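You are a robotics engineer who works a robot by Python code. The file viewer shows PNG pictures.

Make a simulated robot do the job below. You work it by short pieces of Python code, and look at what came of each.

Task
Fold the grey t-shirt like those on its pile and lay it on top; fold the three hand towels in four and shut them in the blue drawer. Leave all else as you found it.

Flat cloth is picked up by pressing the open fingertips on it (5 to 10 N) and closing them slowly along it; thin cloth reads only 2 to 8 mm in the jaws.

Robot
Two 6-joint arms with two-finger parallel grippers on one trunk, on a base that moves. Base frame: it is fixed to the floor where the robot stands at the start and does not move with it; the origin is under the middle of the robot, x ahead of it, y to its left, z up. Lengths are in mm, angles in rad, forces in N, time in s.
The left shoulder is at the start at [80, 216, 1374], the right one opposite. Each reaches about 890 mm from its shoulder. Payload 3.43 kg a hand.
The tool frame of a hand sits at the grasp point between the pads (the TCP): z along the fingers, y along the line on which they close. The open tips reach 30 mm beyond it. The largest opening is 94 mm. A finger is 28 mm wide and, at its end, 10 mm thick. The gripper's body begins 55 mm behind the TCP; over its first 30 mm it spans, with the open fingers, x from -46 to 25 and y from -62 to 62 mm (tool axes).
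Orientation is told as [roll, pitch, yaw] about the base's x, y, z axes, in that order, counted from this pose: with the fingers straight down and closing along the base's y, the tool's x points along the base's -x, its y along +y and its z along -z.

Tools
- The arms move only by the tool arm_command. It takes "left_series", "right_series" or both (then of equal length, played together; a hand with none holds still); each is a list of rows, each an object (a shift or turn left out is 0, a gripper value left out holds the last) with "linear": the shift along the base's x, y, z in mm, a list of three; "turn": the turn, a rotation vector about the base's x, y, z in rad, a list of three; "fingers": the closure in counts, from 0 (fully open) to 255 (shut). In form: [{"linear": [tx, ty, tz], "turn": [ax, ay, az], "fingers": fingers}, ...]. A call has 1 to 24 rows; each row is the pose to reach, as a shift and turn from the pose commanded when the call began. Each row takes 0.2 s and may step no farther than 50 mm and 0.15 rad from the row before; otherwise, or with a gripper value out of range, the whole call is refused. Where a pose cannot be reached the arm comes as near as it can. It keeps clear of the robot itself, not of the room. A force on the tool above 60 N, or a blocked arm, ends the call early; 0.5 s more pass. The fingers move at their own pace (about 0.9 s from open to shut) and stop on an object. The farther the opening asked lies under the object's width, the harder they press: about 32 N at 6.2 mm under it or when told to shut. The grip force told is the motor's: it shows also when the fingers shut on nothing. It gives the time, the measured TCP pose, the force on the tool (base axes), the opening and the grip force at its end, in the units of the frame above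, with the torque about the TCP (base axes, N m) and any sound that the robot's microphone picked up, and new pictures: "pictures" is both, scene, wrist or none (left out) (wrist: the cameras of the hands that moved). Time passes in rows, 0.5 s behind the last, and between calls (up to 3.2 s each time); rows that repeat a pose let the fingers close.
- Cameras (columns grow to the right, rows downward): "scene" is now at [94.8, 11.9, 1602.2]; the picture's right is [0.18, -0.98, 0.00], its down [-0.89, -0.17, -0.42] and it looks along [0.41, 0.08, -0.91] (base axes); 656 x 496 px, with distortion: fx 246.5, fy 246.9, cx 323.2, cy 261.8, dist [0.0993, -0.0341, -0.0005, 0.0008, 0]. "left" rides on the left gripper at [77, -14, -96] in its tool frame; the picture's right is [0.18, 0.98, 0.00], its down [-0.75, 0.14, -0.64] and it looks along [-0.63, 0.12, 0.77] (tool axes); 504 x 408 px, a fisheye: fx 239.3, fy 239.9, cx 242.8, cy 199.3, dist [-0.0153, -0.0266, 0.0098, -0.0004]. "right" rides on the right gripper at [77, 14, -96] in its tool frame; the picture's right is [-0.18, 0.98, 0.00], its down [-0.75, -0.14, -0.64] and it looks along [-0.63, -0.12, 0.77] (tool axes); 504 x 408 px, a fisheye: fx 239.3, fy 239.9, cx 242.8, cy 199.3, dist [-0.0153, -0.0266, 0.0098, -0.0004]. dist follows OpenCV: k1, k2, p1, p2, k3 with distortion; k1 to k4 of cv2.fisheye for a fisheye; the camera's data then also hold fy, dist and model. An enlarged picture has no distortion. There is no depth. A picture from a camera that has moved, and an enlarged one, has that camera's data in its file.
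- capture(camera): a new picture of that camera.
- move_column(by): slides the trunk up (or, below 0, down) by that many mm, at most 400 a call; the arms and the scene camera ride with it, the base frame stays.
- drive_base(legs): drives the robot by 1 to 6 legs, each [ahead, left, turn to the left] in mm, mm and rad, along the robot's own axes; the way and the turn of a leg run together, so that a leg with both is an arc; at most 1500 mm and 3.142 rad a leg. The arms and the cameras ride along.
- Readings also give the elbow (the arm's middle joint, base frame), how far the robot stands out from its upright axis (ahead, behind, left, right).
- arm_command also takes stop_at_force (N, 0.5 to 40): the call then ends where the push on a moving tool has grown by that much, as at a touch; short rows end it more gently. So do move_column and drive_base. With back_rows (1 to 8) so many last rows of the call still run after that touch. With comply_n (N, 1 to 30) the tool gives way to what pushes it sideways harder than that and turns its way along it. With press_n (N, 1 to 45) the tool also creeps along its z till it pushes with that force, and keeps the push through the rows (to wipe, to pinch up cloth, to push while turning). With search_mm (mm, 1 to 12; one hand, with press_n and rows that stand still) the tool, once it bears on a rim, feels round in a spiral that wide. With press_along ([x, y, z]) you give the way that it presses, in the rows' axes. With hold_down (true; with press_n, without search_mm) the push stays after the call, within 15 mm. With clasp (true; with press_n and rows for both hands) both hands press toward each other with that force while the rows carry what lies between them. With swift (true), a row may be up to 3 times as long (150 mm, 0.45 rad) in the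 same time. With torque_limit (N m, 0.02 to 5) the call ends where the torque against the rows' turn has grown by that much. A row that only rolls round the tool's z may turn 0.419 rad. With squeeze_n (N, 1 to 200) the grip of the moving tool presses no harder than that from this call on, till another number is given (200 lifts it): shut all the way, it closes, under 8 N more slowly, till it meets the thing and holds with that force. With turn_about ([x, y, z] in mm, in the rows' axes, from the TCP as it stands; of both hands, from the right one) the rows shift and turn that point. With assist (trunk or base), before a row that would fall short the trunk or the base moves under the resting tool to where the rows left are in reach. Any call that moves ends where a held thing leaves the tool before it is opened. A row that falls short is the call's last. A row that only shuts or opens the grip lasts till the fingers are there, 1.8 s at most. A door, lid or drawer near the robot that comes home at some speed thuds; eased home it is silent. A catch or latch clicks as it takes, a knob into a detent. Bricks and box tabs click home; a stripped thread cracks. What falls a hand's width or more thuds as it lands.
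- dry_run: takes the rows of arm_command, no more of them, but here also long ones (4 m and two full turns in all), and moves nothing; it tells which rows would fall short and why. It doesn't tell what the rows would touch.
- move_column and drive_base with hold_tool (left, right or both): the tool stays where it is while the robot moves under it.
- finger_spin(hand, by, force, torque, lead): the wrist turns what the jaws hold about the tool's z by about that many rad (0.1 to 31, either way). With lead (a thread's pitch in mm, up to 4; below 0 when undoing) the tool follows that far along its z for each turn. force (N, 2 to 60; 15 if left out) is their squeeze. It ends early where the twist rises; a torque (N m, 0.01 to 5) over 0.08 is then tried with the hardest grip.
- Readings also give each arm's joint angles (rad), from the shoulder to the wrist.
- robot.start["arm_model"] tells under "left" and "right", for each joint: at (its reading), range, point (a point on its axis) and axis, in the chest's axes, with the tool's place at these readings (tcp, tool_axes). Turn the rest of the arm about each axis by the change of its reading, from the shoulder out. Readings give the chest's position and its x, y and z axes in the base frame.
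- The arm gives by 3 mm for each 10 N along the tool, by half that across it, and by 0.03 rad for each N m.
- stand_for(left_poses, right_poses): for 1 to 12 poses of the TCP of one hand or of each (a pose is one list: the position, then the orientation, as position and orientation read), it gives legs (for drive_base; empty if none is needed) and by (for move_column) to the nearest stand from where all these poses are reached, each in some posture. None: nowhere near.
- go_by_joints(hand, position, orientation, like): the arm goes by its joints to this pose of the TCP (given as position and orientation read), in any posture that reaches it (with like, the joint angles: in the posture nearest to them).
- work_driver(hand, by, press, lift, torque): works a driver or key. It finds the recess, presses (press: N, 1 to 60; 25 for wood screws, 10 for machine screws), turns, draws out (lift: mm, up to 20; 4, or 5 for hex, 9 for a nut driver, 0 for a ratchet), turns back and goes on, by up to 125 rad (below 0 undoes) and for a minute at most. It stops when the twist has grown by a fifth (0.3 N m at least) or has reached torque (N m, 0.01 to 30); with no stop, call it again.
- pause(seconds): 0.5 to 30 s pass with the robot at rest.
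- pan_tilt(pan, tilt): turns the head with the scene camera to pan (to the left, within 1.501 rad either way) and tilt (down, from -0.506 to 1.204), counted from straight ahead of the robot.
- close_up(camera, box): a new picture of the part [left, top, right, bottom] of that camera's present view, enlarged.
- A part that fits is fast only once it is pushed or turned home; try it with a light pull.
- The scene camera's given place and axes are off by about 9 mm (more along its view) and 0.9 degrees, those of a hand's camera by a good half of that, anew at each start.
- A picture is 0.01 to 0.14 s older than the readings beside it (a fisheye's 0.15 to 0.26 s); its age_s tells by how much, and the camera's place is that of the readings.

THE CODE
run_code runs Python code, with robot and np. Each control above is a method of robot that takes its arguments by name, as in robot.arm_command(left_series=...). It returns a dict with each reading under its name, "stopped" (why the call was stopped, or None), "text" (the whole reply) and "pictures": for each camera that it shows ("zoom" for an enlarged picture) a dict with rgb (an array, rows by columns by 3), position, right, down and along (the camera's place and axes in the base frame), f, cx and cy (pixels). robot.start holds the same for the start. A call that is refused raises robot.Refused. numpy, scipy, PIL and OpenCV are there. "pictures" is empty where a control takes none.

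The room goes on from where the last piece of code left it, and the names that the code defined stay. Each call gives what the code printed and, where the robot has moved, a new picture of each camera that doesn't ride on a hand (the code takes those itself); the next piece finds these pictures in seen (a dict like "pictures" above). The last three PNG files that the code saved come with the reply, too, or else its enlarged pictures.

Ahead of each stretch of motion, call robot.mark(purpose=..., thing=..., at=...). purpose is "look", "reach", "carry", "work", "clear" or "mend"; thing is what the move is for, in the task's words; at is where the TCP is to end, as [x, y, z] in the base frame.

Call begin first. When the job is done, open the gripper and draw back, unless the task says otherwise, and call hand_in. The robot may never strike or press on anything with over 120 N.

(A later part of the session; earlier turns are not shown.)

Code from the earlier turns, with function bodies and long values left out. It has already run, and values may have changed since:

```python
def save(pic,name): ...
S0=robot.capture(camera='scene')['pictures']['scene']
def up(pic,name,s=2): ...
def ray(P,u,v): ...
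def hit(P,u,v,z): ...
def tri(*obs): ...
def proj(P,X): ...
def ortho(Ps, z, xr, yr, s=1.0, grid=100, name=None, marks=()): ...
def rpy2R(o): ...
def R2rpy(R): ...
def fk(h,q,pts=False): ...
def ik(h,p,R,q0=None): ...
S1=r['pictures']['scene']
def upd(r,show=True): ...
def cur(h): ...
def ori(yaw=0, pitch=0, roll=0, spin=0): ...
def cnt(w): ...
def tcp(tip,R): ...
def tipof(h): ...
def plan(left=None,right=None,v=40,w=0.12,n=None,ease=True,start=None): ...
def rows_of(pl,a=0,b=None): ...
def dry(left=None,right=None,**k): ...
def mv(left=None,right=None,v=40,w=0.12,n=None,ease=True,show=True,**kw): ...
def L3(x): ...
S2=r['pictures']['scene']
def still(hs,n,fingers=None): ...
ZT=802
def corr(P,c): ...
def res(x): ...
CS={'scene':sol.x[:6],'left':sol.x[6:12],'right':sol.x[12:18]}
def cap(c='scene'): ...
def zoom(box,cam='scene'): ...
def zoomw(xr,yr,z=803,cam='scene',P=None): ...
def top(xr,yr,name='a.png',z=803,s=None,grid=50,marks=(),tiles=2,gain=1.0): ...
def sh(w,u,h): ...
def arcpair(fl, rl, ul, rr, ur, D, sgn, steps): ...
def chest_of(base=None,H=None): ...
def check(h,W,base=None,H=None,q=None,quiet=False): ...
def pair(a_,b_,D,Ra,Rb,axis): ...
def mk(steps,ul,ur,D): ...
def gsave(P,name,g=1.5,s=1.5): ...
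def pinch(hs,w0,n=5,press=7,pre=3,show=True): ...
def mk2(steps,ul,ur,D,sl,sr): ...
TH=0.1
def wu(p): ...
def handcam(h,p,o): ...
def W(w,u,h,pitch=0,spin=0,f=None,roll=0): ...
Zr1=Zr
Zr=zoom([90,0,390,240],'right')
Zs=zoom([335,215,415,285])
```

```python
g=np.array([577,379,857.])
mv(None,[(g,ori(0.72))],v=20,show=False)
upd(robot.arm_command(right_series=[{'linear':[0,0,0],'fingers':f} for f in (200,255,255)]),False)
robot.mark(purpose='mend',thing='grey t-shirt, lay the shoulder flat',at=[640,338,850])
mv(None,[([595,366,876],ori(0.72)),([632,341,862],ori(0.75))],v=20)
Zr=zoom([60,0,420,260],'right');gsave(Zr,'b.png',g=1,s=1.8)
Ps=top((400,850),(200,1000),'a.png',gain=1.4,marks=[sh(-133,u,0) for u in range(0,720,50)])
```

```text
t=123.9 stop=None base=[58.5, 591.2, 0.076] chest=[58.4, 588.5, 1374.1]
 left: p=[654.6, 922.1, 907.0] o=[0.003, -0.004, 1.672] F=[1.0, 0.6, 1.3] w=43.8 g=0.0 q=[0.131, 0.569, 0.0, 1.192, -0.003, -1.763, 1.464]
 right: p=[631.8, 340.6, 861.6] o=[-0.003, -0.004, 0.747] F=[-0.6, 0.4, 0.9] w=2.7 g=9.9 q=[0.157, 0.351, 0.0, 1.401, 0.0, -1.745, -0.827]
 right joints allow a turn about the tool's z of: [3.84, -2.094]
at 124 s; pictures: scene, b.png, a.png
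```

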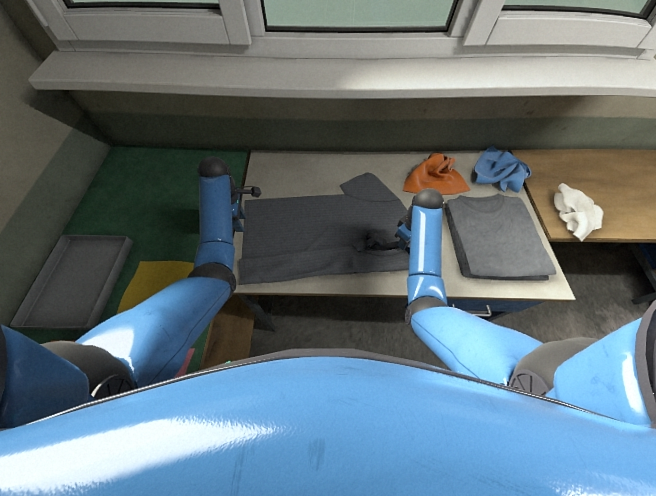

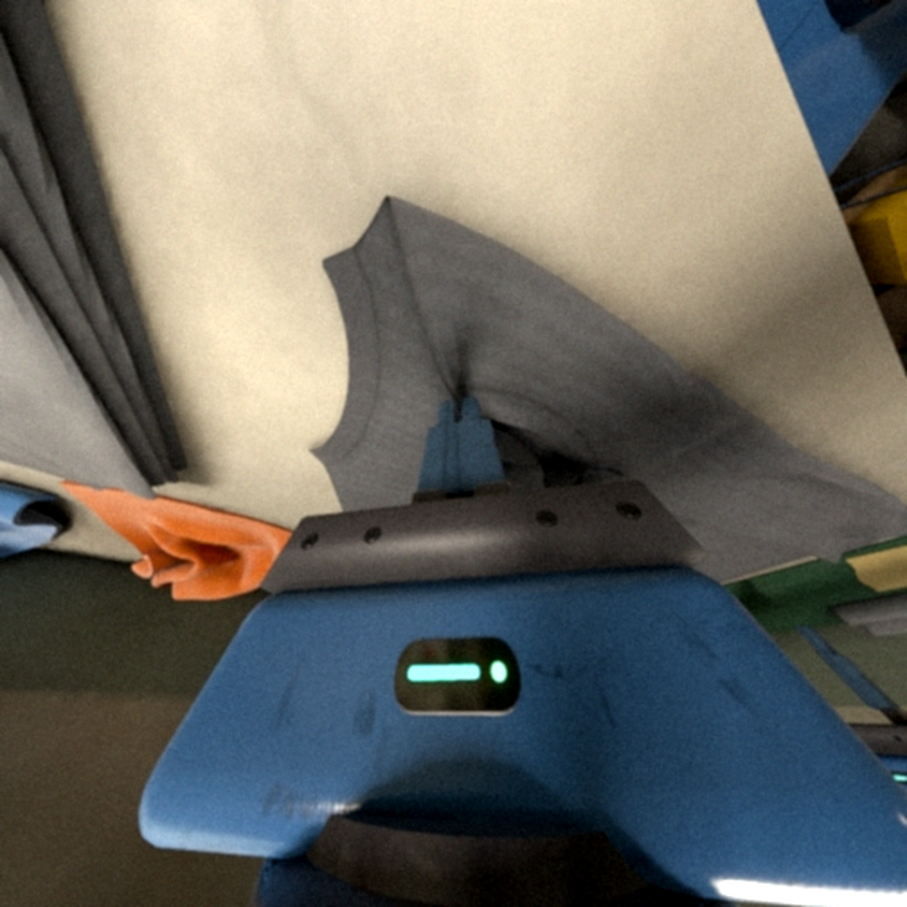

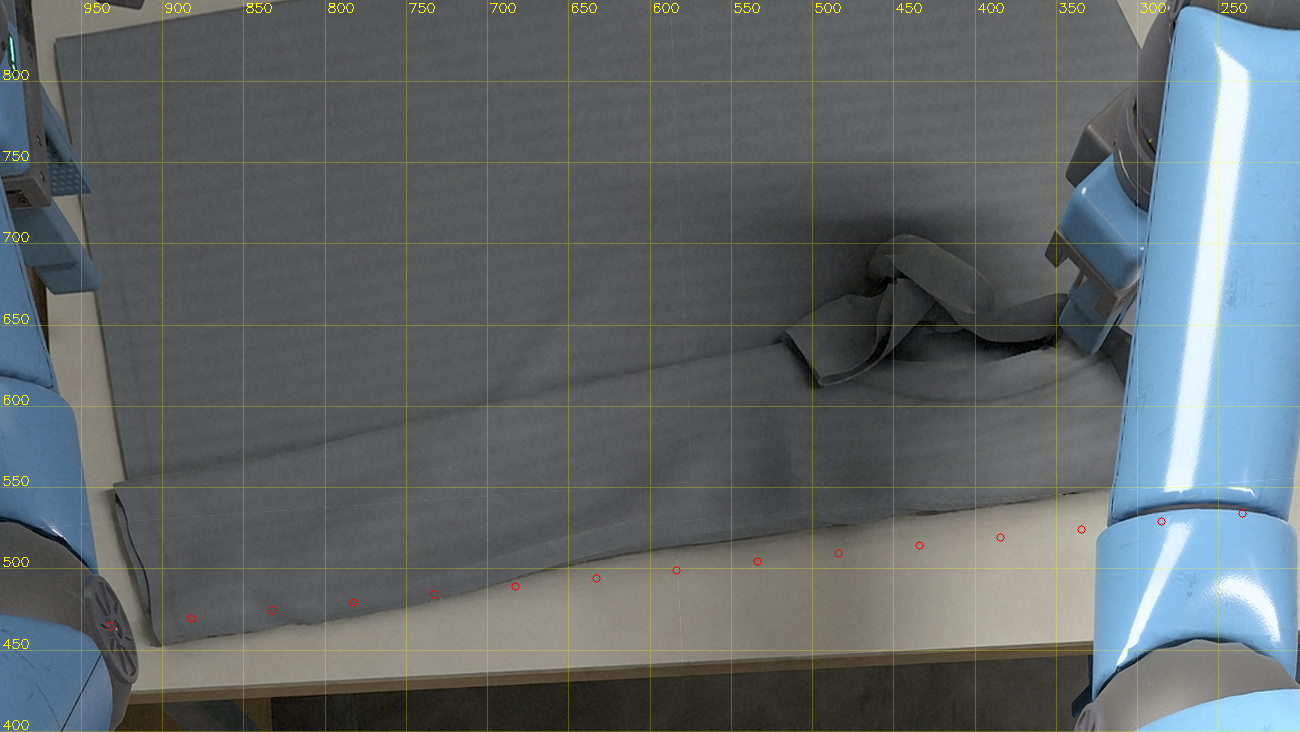

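```python
print(wu(tipof('right')))
sp=0.747-TH
Rw=[W(-85,95,80,0,sp),W(-158,95,74,4,sp),W(-115,95,62,0,sp),W(-70,95,24,0,sp)]
t=dry(None,Rw,v=25)
if 'every row' in t:
    robot.mark(purpose='mend',thing='grey t-shirt, roll the shoulder fold back to its line',at=L3(Rw[-1][0]))
    mv(None,Rw,v=25)
    Zr=zoom([60,0,420,260],'right');gsave(Zr,'b.png',g=1,s=1.8)
    Ps=top((400,850),(200,1000),'a.png',gain=1.4,marks=[sh(-133,u,0) for u in range(0,720,50)])
    _=ortho([cap('right'),Zr],806,(460,760),(220,600),3,grid=20,name='c.png',marks=[sh(-133,u,0) for u in range(0,720,25)])
```

```text
[-25.2  95.1  29.6]
12 rows: every row is in reach
t=126.9 stop=None base=[58.5, 591.2, 0.076] chest=[58.2, 588.5, 1374.1]
 left: p=[654.5, 922.2, 907.1] o=[0.003, -0.004, 1.672] F=[0.4, 1.1, 0.2] w=43.8 g=0.1 q=[0.131, 0.569, 0.0, 1.192, -0.003, -1.763, 1.464]
 right: p=[587.7, 336.4, 856.4] o=[0.003, 0.005, 0.754] F=[-0.4, 0.5, 0.6] w=2.7 g=10.2 q=[0.175, 0.23, 0.0, 1.557, 0.0, -1.792, -0.853]
 right joints allow a turn about the tool's z of: [3.84, -2.094]
at 127 s; pictures: scene, b.png, a.png, c.png
```

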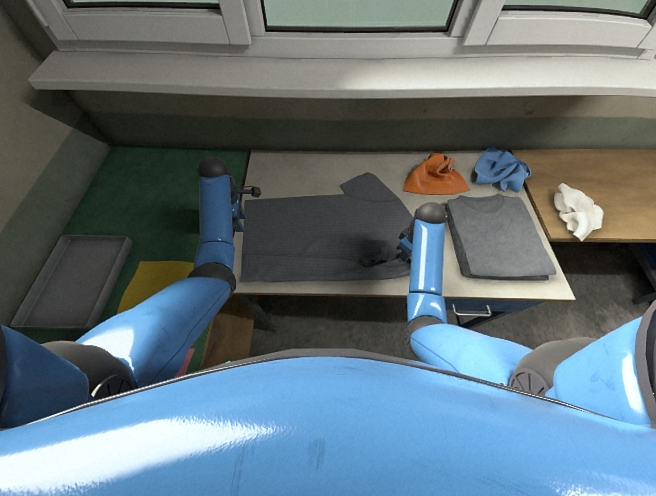

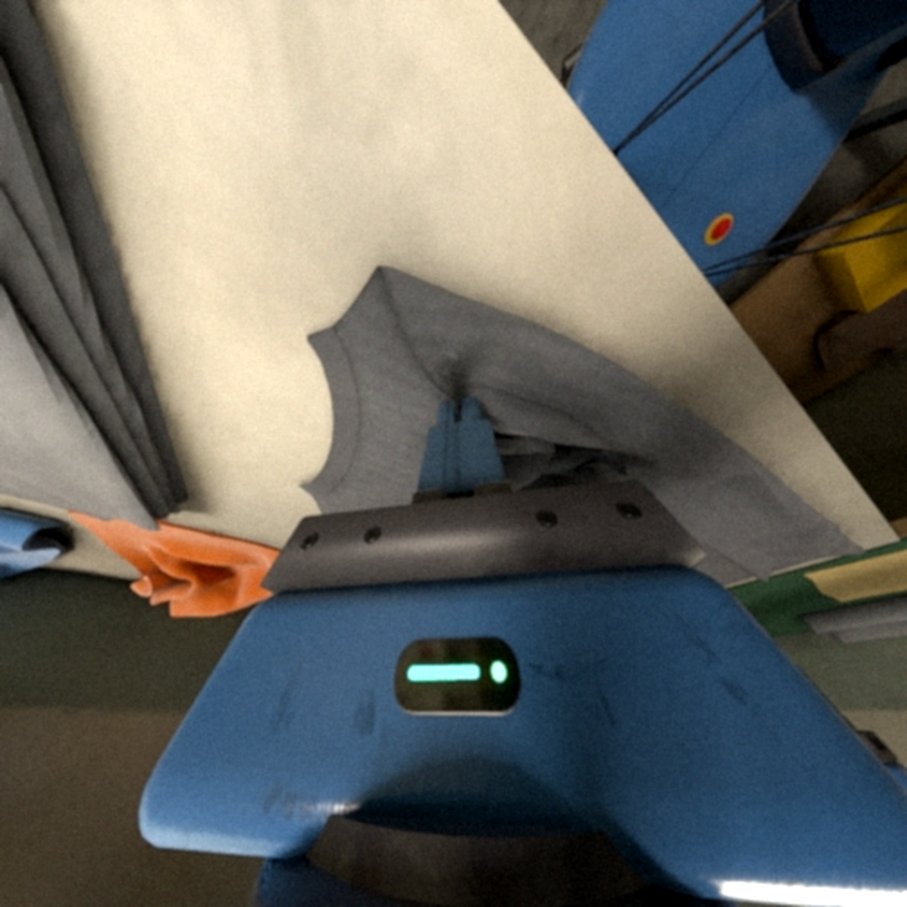

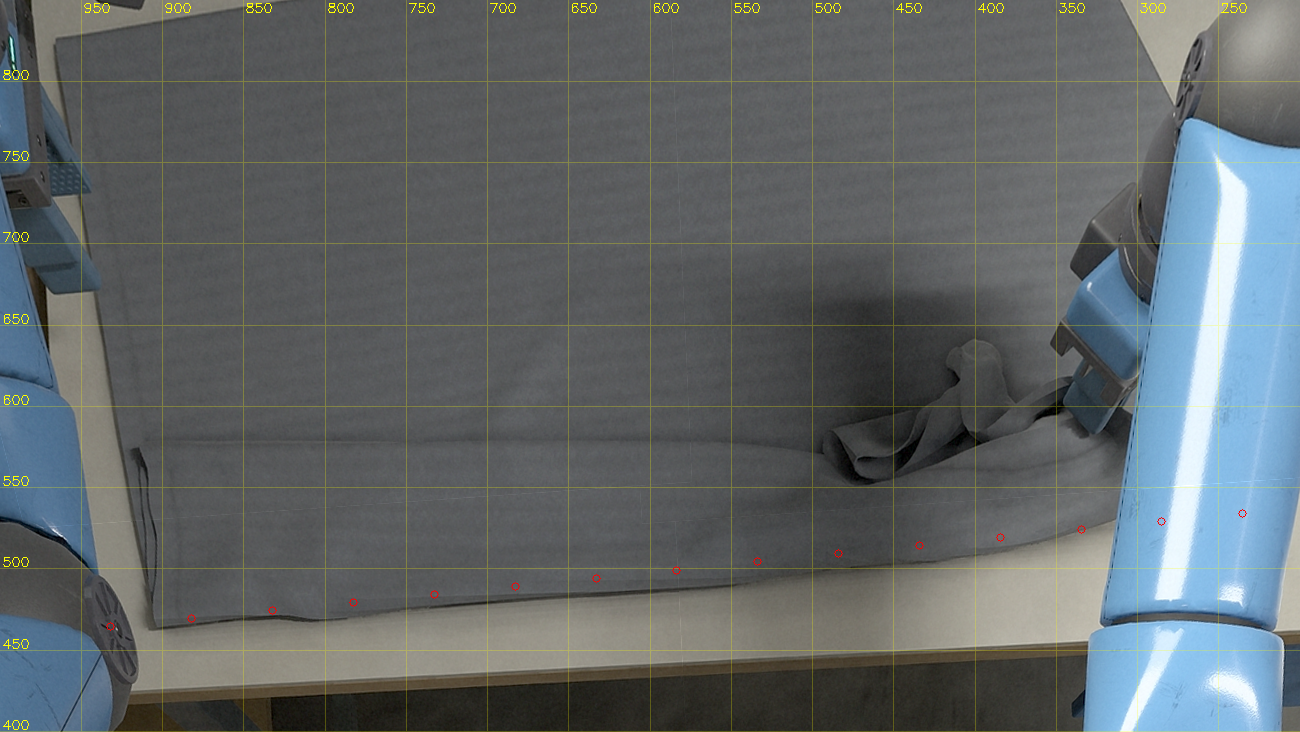

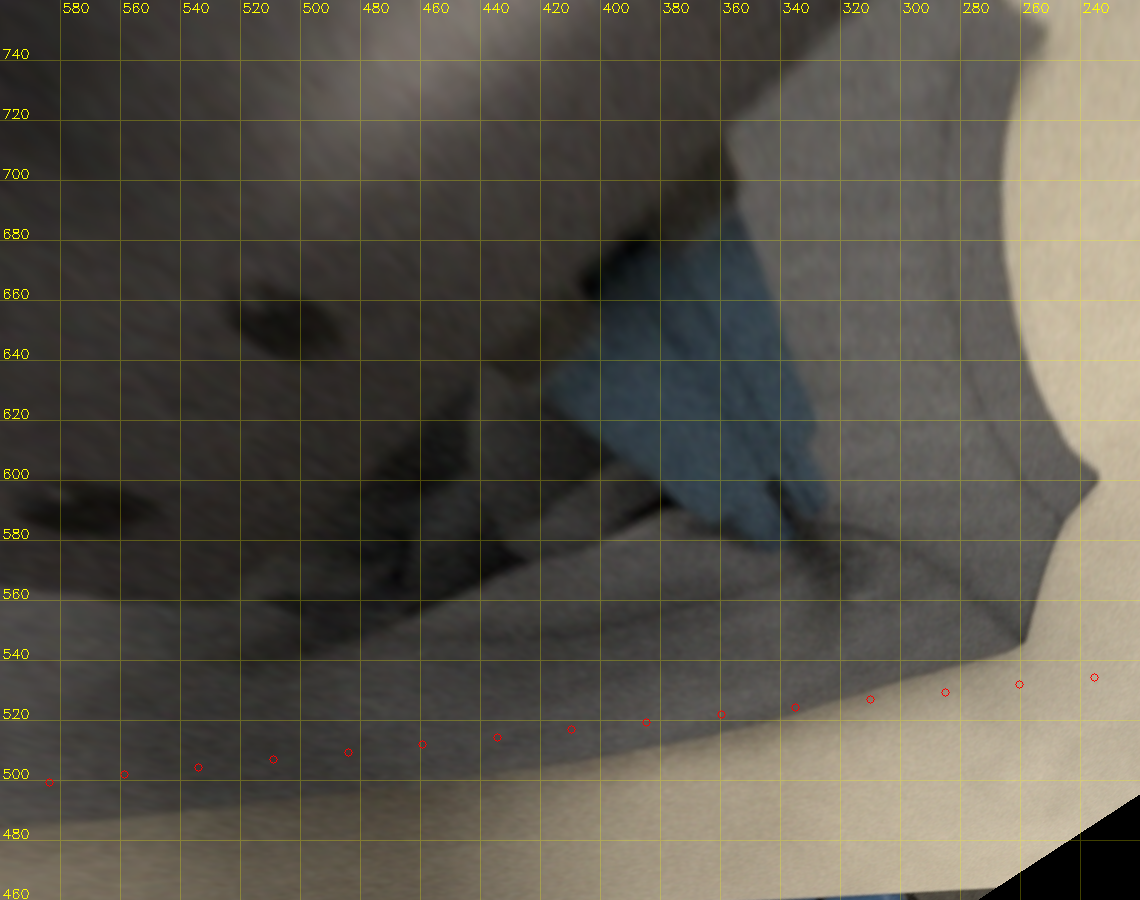

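```python
robot.mark(purpose='clear',thing='grey t-shirt, let go of the shoulder',at=[600,345,900])
mv(None,[([592,334,847],ori(0.75))],v=15,show=False)
upd(robot.arm_command(right_series=[{'linear':[0,0,0],'fingers':cnt(34)}]),False)
mv(None,[([598,330,868],ori(0.75)),([615,345,905],ori(0.7,2),cnt(50))],v=25)
Zr=zoom([100,0,420,260],'right');gsave(Zr,'b.png',g=1,s=1.8)
Zs=zoom([345,225,405,280]);gsave(Zs,'a.png',g=1.2)
```

```text
t=130.2 stop=None base=[58.5, 591.2, 0.076] chest=[58.2, 588.5, 1374.1]
 left: p=[654.5, 922.2, 907.2] o=[0.003, -0.004, 1.672] F=[0.5, 1.0, 0.0] w=43.8 g=0.0 q=[0.131, 0.569, 0.0, 1.192, -0.003, -1.763, 1.464]
 right: p=[615.7, 345.0, 905.2] o=[0.0, -0.03, 0.705] F=[-1.6, -0.1, -0.1] w=49.8 g=0.1 q=[0.161, 0.312, 0.0, 1.593, 0.023, -1.887, -0.782]
 right joints allow a turn about the tool's z of: [3.665, -2.094]
at 130 s; pictures: scene, b.png, a.png
```

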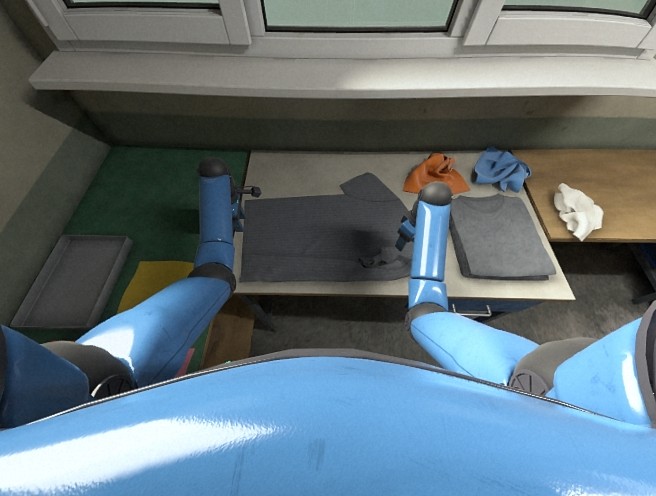

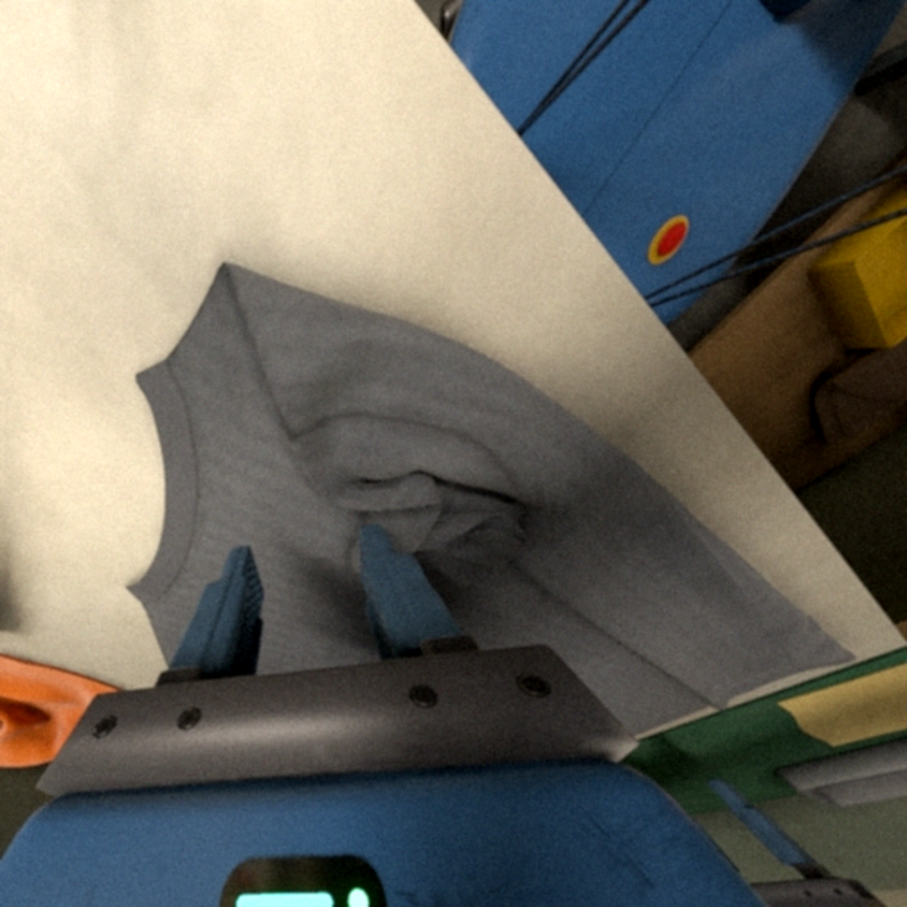

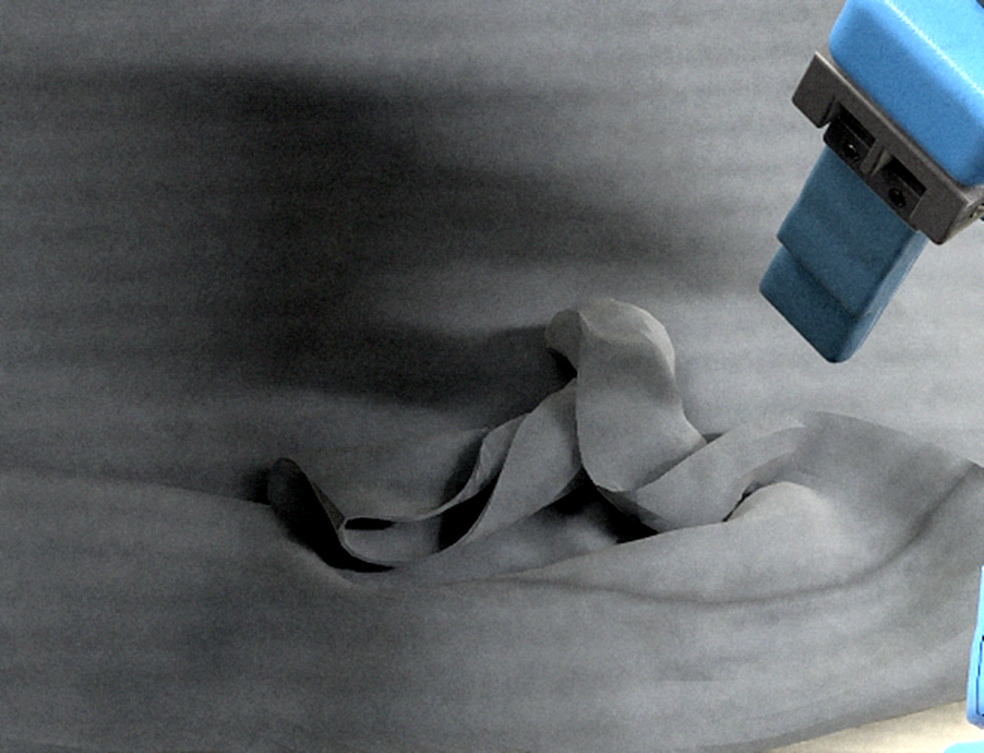

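```python
for z in (815,825,835):
    print(z,[hit(Zs,u/1.5,v/1.5,z).round()[:2] for u,v in [(612,300),(548,330),(672,355),(595,485),(343,522),(280,462)]])
print(tri((Zs,343/1.5,522/1.5),(Zr,522/1.8,506/1.8)),tri((Zs,597/1.5,484/1.5),(Zr,440/1.8,492/1.8)))
```

```text
815 [array([634., 402.]), array([624., 420.]), array([618., 387.]), array([577., 409.]), array([561., 476.]), array([578., 492.])]
825 [array([628., 405.]), array([618., 422.]), array([612., 390.]), array([572., 412.]), array([556., 477.]), array([573., 494.])]
835 [array([622., 407.]), array([612., 425.]), array([606., 392.]), array([566., 414.]), array([551., 479.]), array([567., 495.])]
(array([549.7, 471.8, 816.9]), [10.7, 10.7]) (array([565.7, 409.3, 826.4]), [5.5, 5.5])
at 130 s; pictures: none, as the robot has not moved
```

```python
g=np.array([620,406,839.])
robot.mark(purpose='mend',thing='grey t-shirt, draw the sleeve end out',at=[680,428,850])
mv(None,[(g+[0,-3,42],ori(0.05),cnt(54)),(g,ori(0.05))],v=25,show=False)
upd(robot.arm_command(right_series=[{'linear':[0,0,0],'fingers':f} for f in (200,255,255)]),False)
mv(None,[(g+[10,3,30],ori(0.05)),([678,426,862],ori(0.3))],v=20)
Zr=zoom([60,0,420,260],'right');gsave(Zr,'b.png',g=1,s=1.8)
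Ps=top((400,850),(200,1000),'a.png',gain=1.4,marks=[sh(-133,u,0) for u in range(0,720,50)])
```

```text
t=141.0 stop=None base=[58.5, 591.2, 0.076] chest=[58.2, 588.5, 1374.1]
 left: p=[654.4, 922.2, 907.1] o=[0.003, -0.004, 1.672] F=[0.7, 1.0, 0.0] w=43.8 g=0.1 q=[0.131, 0.569, 0.0, 1.192, -0.003, -1.763, 1.464]
 right: p=[677.9, 426.4, 862.4] o=[-0.003, 0.0, 0.297] F=[-0.5, -0.3, -0.1] w=6.3 g=19.2 q=[-0.016, 0.499, 0.0, 1.168, -0.003, -1.667, -0.206]
 right joints allow a turn about the tool's z of: [3.142, -2.793]
at 145 s; pictures: scene, b.png, a.png
```

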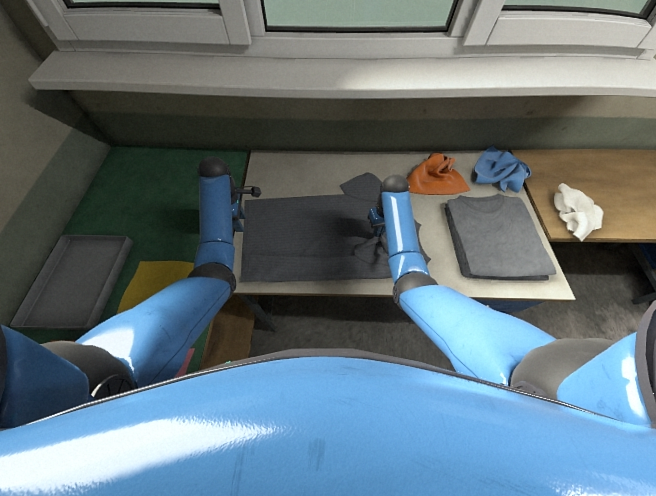

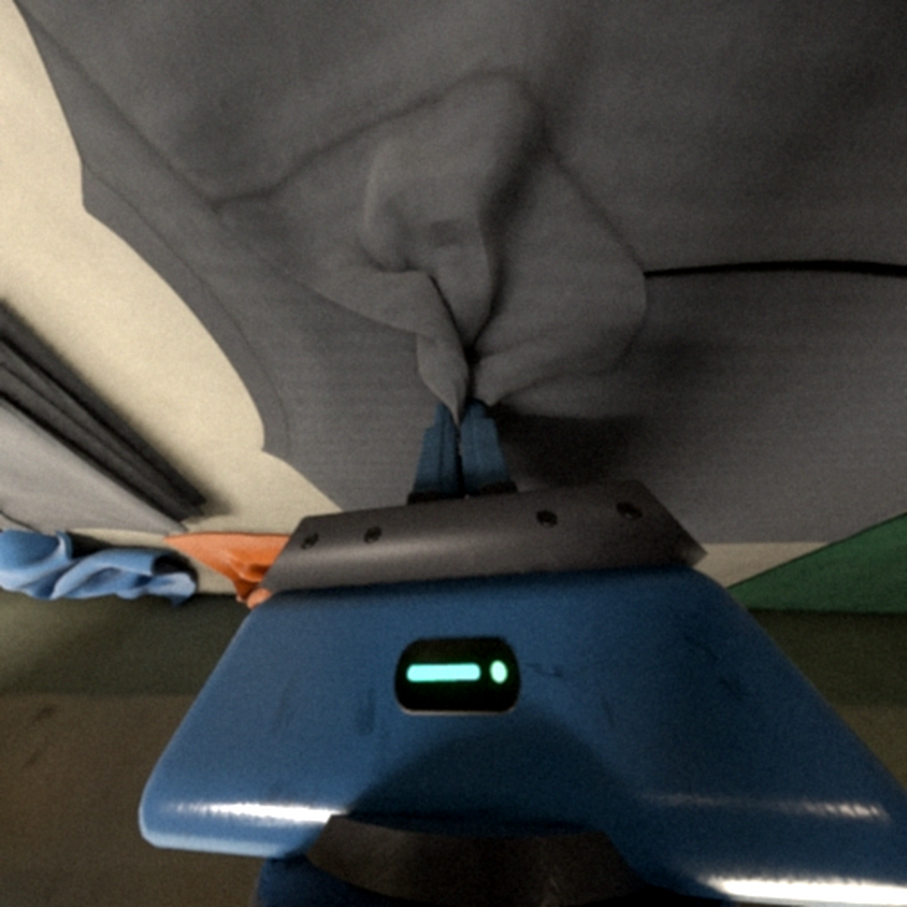

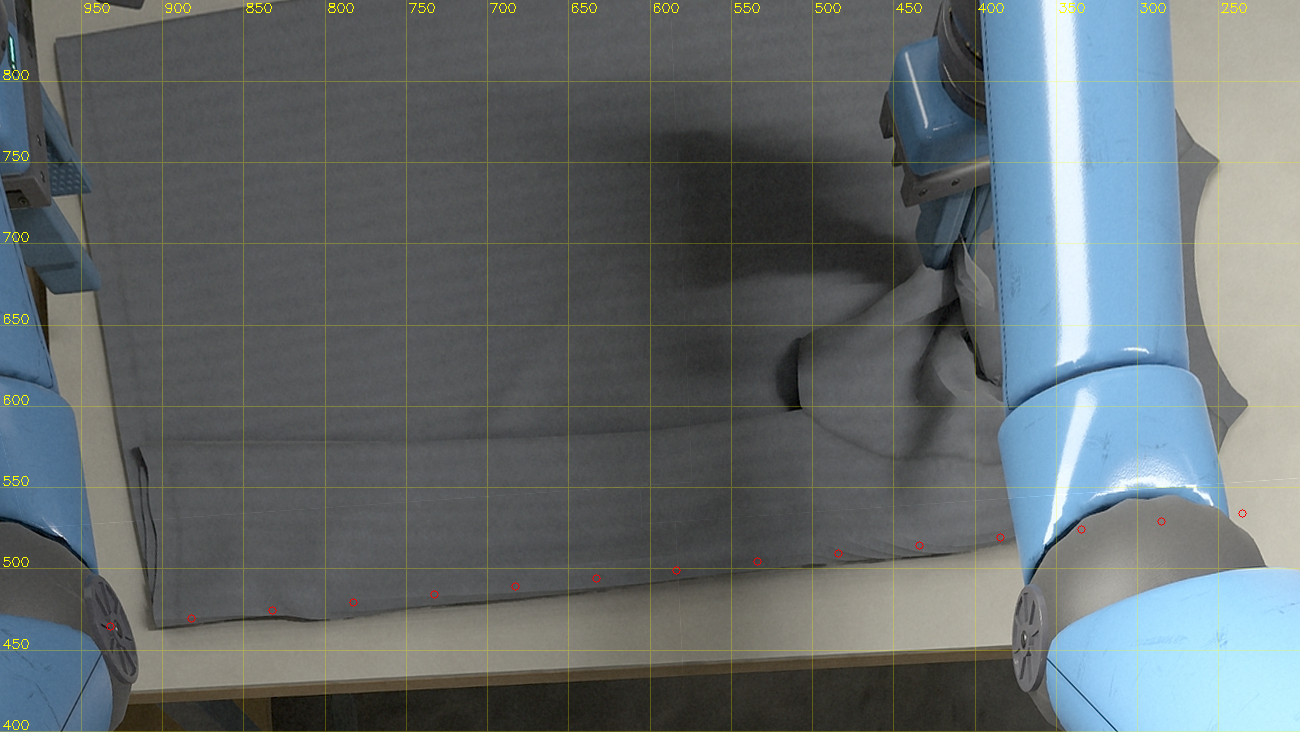

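```python
robot.mark(purpose='clear',thing='grey t-shirt, let go of the near sleeve',at=[740,462,915])
mv(None,[([693,432,846],ori(0.3))],v=15,show=False)
upd(robot.arm_command(right_series=[{'linear':[0,0,0],'fingers':cnt(52)}]),False)
mv(None,[([702,436,880],ori(0.25)),([738,462,915],ori(TH-np.pi/2),cnt(46))],v=25,w=0.14)
gsave(cap('right'),'b.png',g=1,s=2)
Ps=top((400,1050),(200,1000),'a.png',gain=1.4,marks=[sh(-133,u,0) for u in range(0,720,50)])
```

```text
t=150.7 stop=None base=[58.5, 591.2, 0.076] chest=[58.3, 588.5, 1374.1]
 left: p=[654.5, 922.2, 907.1] o=[0.003, -0.004, 1.672] F=[0.7, 0.9, 0.1] w=43.8 g=0.1 q=[0.131, 0.569, 0.0, 1.192, -0.003, -1.763, 1.464]
 right: p=[737.9, 462.1, 914.6] o=[-0.005, 0.0, -1.477] F=[-0.6, -0.5, -0.2] w=46.2 g=0.1 q=[-0.065, 0.737, 0.0, 0.918, 0.0, -1.658, 1.616]
 right joints allow a turn about the tool's z of: [1.396, -4.538]
at 151 s; pictures: scene, b.png, a.png
```

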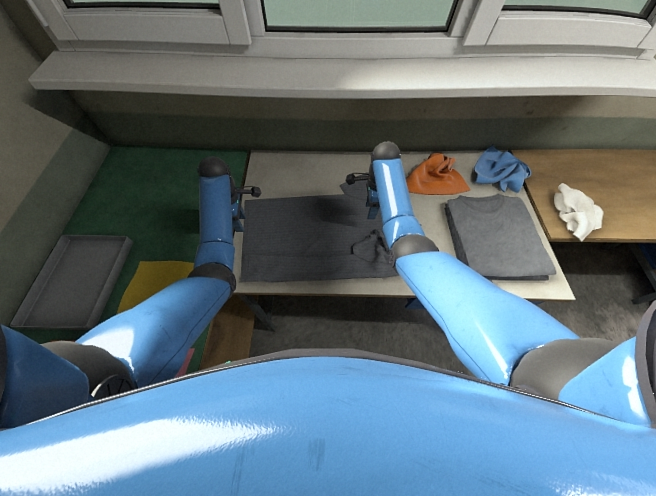

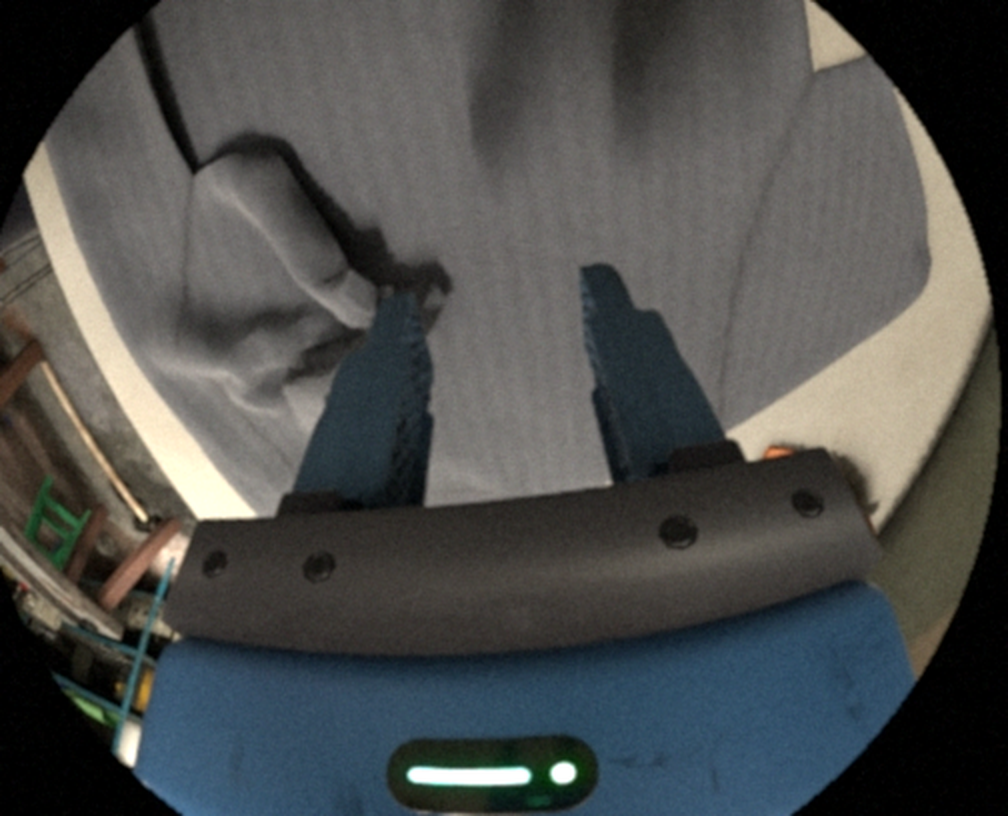

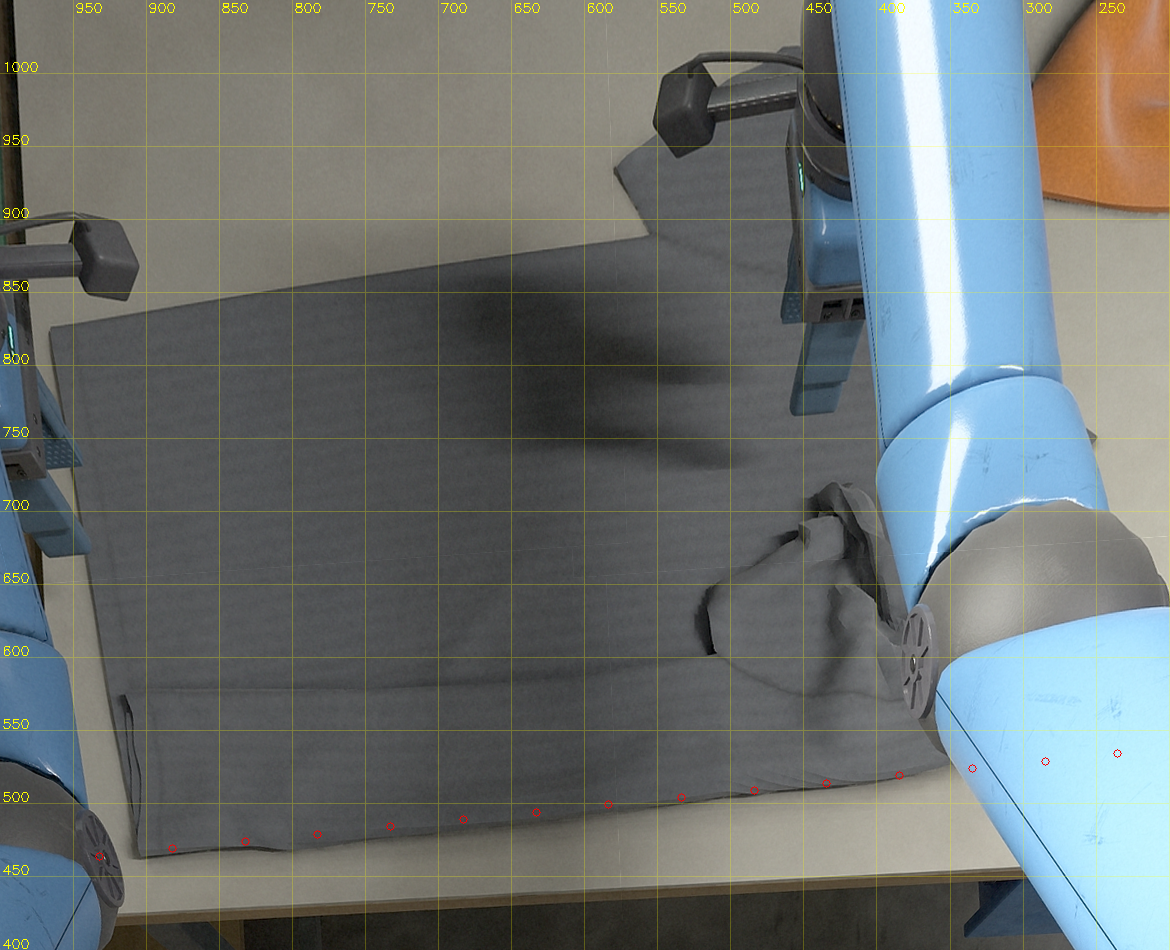

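```python
S=cap();Zw=zoom([330,40,470,130]);save(Zw,'a.png')
c0=corr(S1,CS['scene']);c2=corr(S2,CS['scene']);s0=corr(S0,CS['scene'])
print(tri((c0,679/2,97/2),(c2,57/2,163/2)),tri((c0,681/2,113/2),(c2,72/2,179/2)))
TH=0.12;ed=np.array([np.cos(TH),np.sin(TH),0]);el=np.array([-np.sin(TH),np.cos(TH),0]);N0=np.array([675,242,ZT])
B_=[245,605,0.076]
check('left',[W(212,677,35,0,np.pi/2),W(212,677,0,0,np.pi/2),W(135,677,60,10,np.pi/2),W(75,677,10,10,np.pi/2)],B_,1290)
check('right',[W(291,217,40,0,-np.pi/2),W(291,217,0,0,-np.pi/2),W(240,217,75,18,-np.pi/2),W(133,217,120,24,-np.pi/2),W(50,217,90,24,-np.pi/2),W(0,217,30,20,-np.pi/2)],B_,1290);
```

```text
(array([ 883.7, 1477.3, 1179.6]), [2.0, 2.0]) (array([ 915.1, 1515.6, 1136.2]), [0.6, 0.6])
left [804.4, 939.5, 867.0] err 0.0 [ 0.15  0.48  0.    1.47 -0.   -1.96  1.47] elbow [504. 871. 987.] wrist [ 804.  940. 1072.]
left [804.4, 939.5, 832.0] err 0.0 [ 0.15  0.46  0.    1.4  -0.   -1.86  1.47] elbow [497. 869. 982.] wrist [ 804.  940. 1037.]
left [722.8, 929.7, 891.5] err 0.0 [ 0.18  0.21  0.    1.97  0.03 -2.    1.45] elbow [415. 854. 943.] wrist [ 688.  926. 1093.]
left [663.2, 922.5, 841.5] err 0.0 [ 0.2  -0.01  0.    2.06  0.03 -1.89  1.42] elbow [342. 836. 928.] wrist [ 628.  918. 1043.]
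right [937.9, 492.3, 872.0] err 0.0 [-0.08  0.8   0.    0.93 -0.   -1.73  1.61] elbow [ 623.  441. 1064.] wrist [ 938.  492. 1077.]
right [937.9, 492.3, 832.0] err 0.0 [-0.08  0.8   0.    0.8  -0.   -1.6   1.61] elbow [ 623.  442. 1065.] wrist [ 938.  492. 1037.]
right [878.1, 485.1, 905.5] err 0.0 [-0.09  0.43  0.    1.65 -0.02 -1.77  1.62] elbow [524. 428. 977.] wrist [ 815.  477. 1100.]
right [769.0, 471.9, 949.4] err 0.0 [-0.11  0.18  0.    2.17 -0.03 -1.93  1.62] elbow [439. 415. 940.] wrist [ 686.  462. 1137.]
right [686.5, 462.0, 919.4] err 0.0 [-0.13 -0.09  0.    2.38 -0.04 -1.87  1.64] elbow [346. 397. 926.] wrist [ 604.  452. 1107.]
right [638.8, 456.2, 860.2] err 0.0 [-0.15 -0.27  0.    2.35 -0.04 -1.73  1.66] elbow [281. 382. 931.] wrist [ 569.  448. 1053.]
at 151 s; pictures: a.png
```

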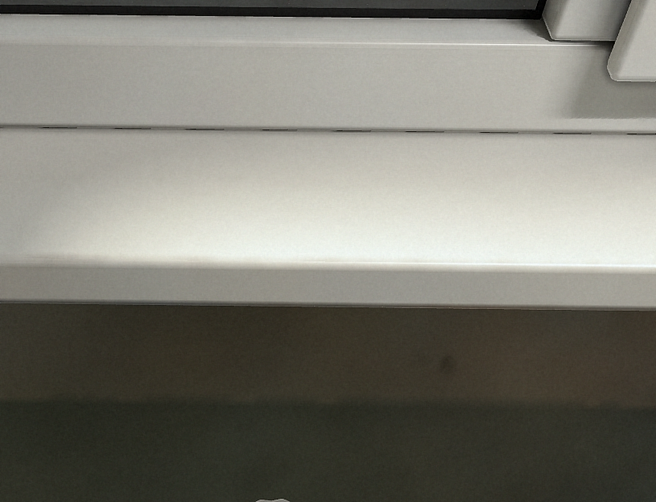

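```python
o=check('left',[cur('left')],None,1290)+check('right',[cur('right')],None,1290)
if max(e for _,e in o)<1:
    robot.mark(purpose='reach',thing='grey t-shirt, far hem corner and sleeve',at=[804,940,862])
    upd(robot.move_column(by=-84,hold_tool='both'))
    fw=np.array([np.cos(.076),np.sin(.076),0])*187
    l_=W(210,677,30,0,np.pi/2);r_=W(289,217,30,0,-np.pi/2)
    mv([(l_[0]-fw,l_[1],cnt(44))],[(r_[0]-fw,r_[1],cnt(46))],v=30)
    r=upd(robot.drive_base(legs=[[187,0,0]]));print(r['text'][-600:])
    gsave(cap('left'),'b.png',g=1,s=2);gsave(cap('right'),'c.png',g=1,s=2)
    Ps=top((400,1100),(200,1050),'a.png',gain=1.4,marks=[sh(s_*133,u,0) for u in range(0,720,50) for s_ in (-1,1)])
```

```text
left [654.5, 922.2, 907.1] err 0.0 [ 0.13  0.62  0.    1.37 -0.   -1.99  1.46] elbow [ 357.  859. 1017.] wrist [ 655.  922. 1112.]
right [737.9, 462.1, 914.6] err 0.0 [-0.06  0.76  0.    1.13  0.   -1.9   1.62] elbow [ 429.  418. 1054.] wrist [ 739.  462. 1120.]
t=152.5 stop=None base=[58.5, 591.2, 0.076] chest=[58.4, 588.6, 1293.0]
 left: p=[654.9, 922.3, 907.7] o=[0.003, -0.004, 1.672] F=[-0.3, 0.5, 0.1] w=43.8 g=0.1 q=[0.131, 0.618, 0.0, 1.368, -0.003, -1.988, 1.464]
 right: p=[737.8, 462.2, 915.8] o=[-0.003, 0.0, -1.473] F=[-0.6, 0.3, 1.1] w=46.2 g=0.0 q=[-0.065, 0.761, 0.0, 1.129, 0.0, -1.894, 1.614]
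t=153.7 stop=None base=[58.5, 591.2, 0.076] chest=[58.2, 588.5, 1293.1]
 left: p=[615.3, 924.8, 861.8] o=[-0.003, 0.002, 1.693] F=[1.3, -0.6, 0.0] w=43.8 g=0.0 q=[0.155, 0.469, 0.0, 1.473, 0.003, -1.937, 1.464]
 right: p=[749.5, 477.4, 860.9] o=[-0.002, 0.0, -1.452] F=[-0.7, -0.6, -0.9] w=46.2 g=0.0 q=[-0.087, 0.792, 0.0, 0.899, 0.0, -1.693, 1.614]
 left joints allow a turn about the tool's z of: [4.363, -1.396]
 right joints allow a turn about the tool's z of: [1.396, -4.538]
t=156.0 stop=None base=[243.2, 600.5, 0.076] chest=[245.7, 602.8, 1293.1]
 left: p=[802.3, 939.1, 861.2] o=[-0.002, 0.002, 1.693] F=[0.8, 0.0, -0.4] w=43.8 g=0.0 q=[0.154, 0.469, 0.0, 1.471, 0.003, -1.939, 1.464]
 right: p=[936.3, 491.6, 860.0] o=[-0.004, 0.0, -1.452] F=[-0.1, 0.5, -0.8] w=46.2 g=0.1 q=[-0.087, 0.791, 0.0, 0.899, 0.0, -1.693, 1.614]
 869.0, 987.0]
right_position: [936.3, 491.6, 860.0]
right_orientation: [-0.004, 0.0, -1.452]
right_force: [-0.1, 0.5, -0.8]
right_moment: [-0.01, 0.01, 0.22]
right_gripper_width: 46.2
right_finger_force: 0.1
right_joint angles: [-0.087, 0.791, 0.0, 0.899, 0.0, -1.693, 1.614]
right_elbow: [620.0, 440.0, 1065.0]
trunk travel left (down, up): [-625.0, 215.0]
robot x, y, heading: [243.2, 600.5, 0.076]
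stands out: [730.0, 370.0, 350.0, 360.0]
chest position: [245.7, 602.8, 1293.1]
chest axes: [[0.9971, 0.0759, -0.0015], [-0.0759, 0.9971, 0.0], [0.0015, 0.0001, 1.0]]
head pan, tilt: [-0.002, 1.098]
at 156 s; pictures: scene, b.png, c.png, a.png
```

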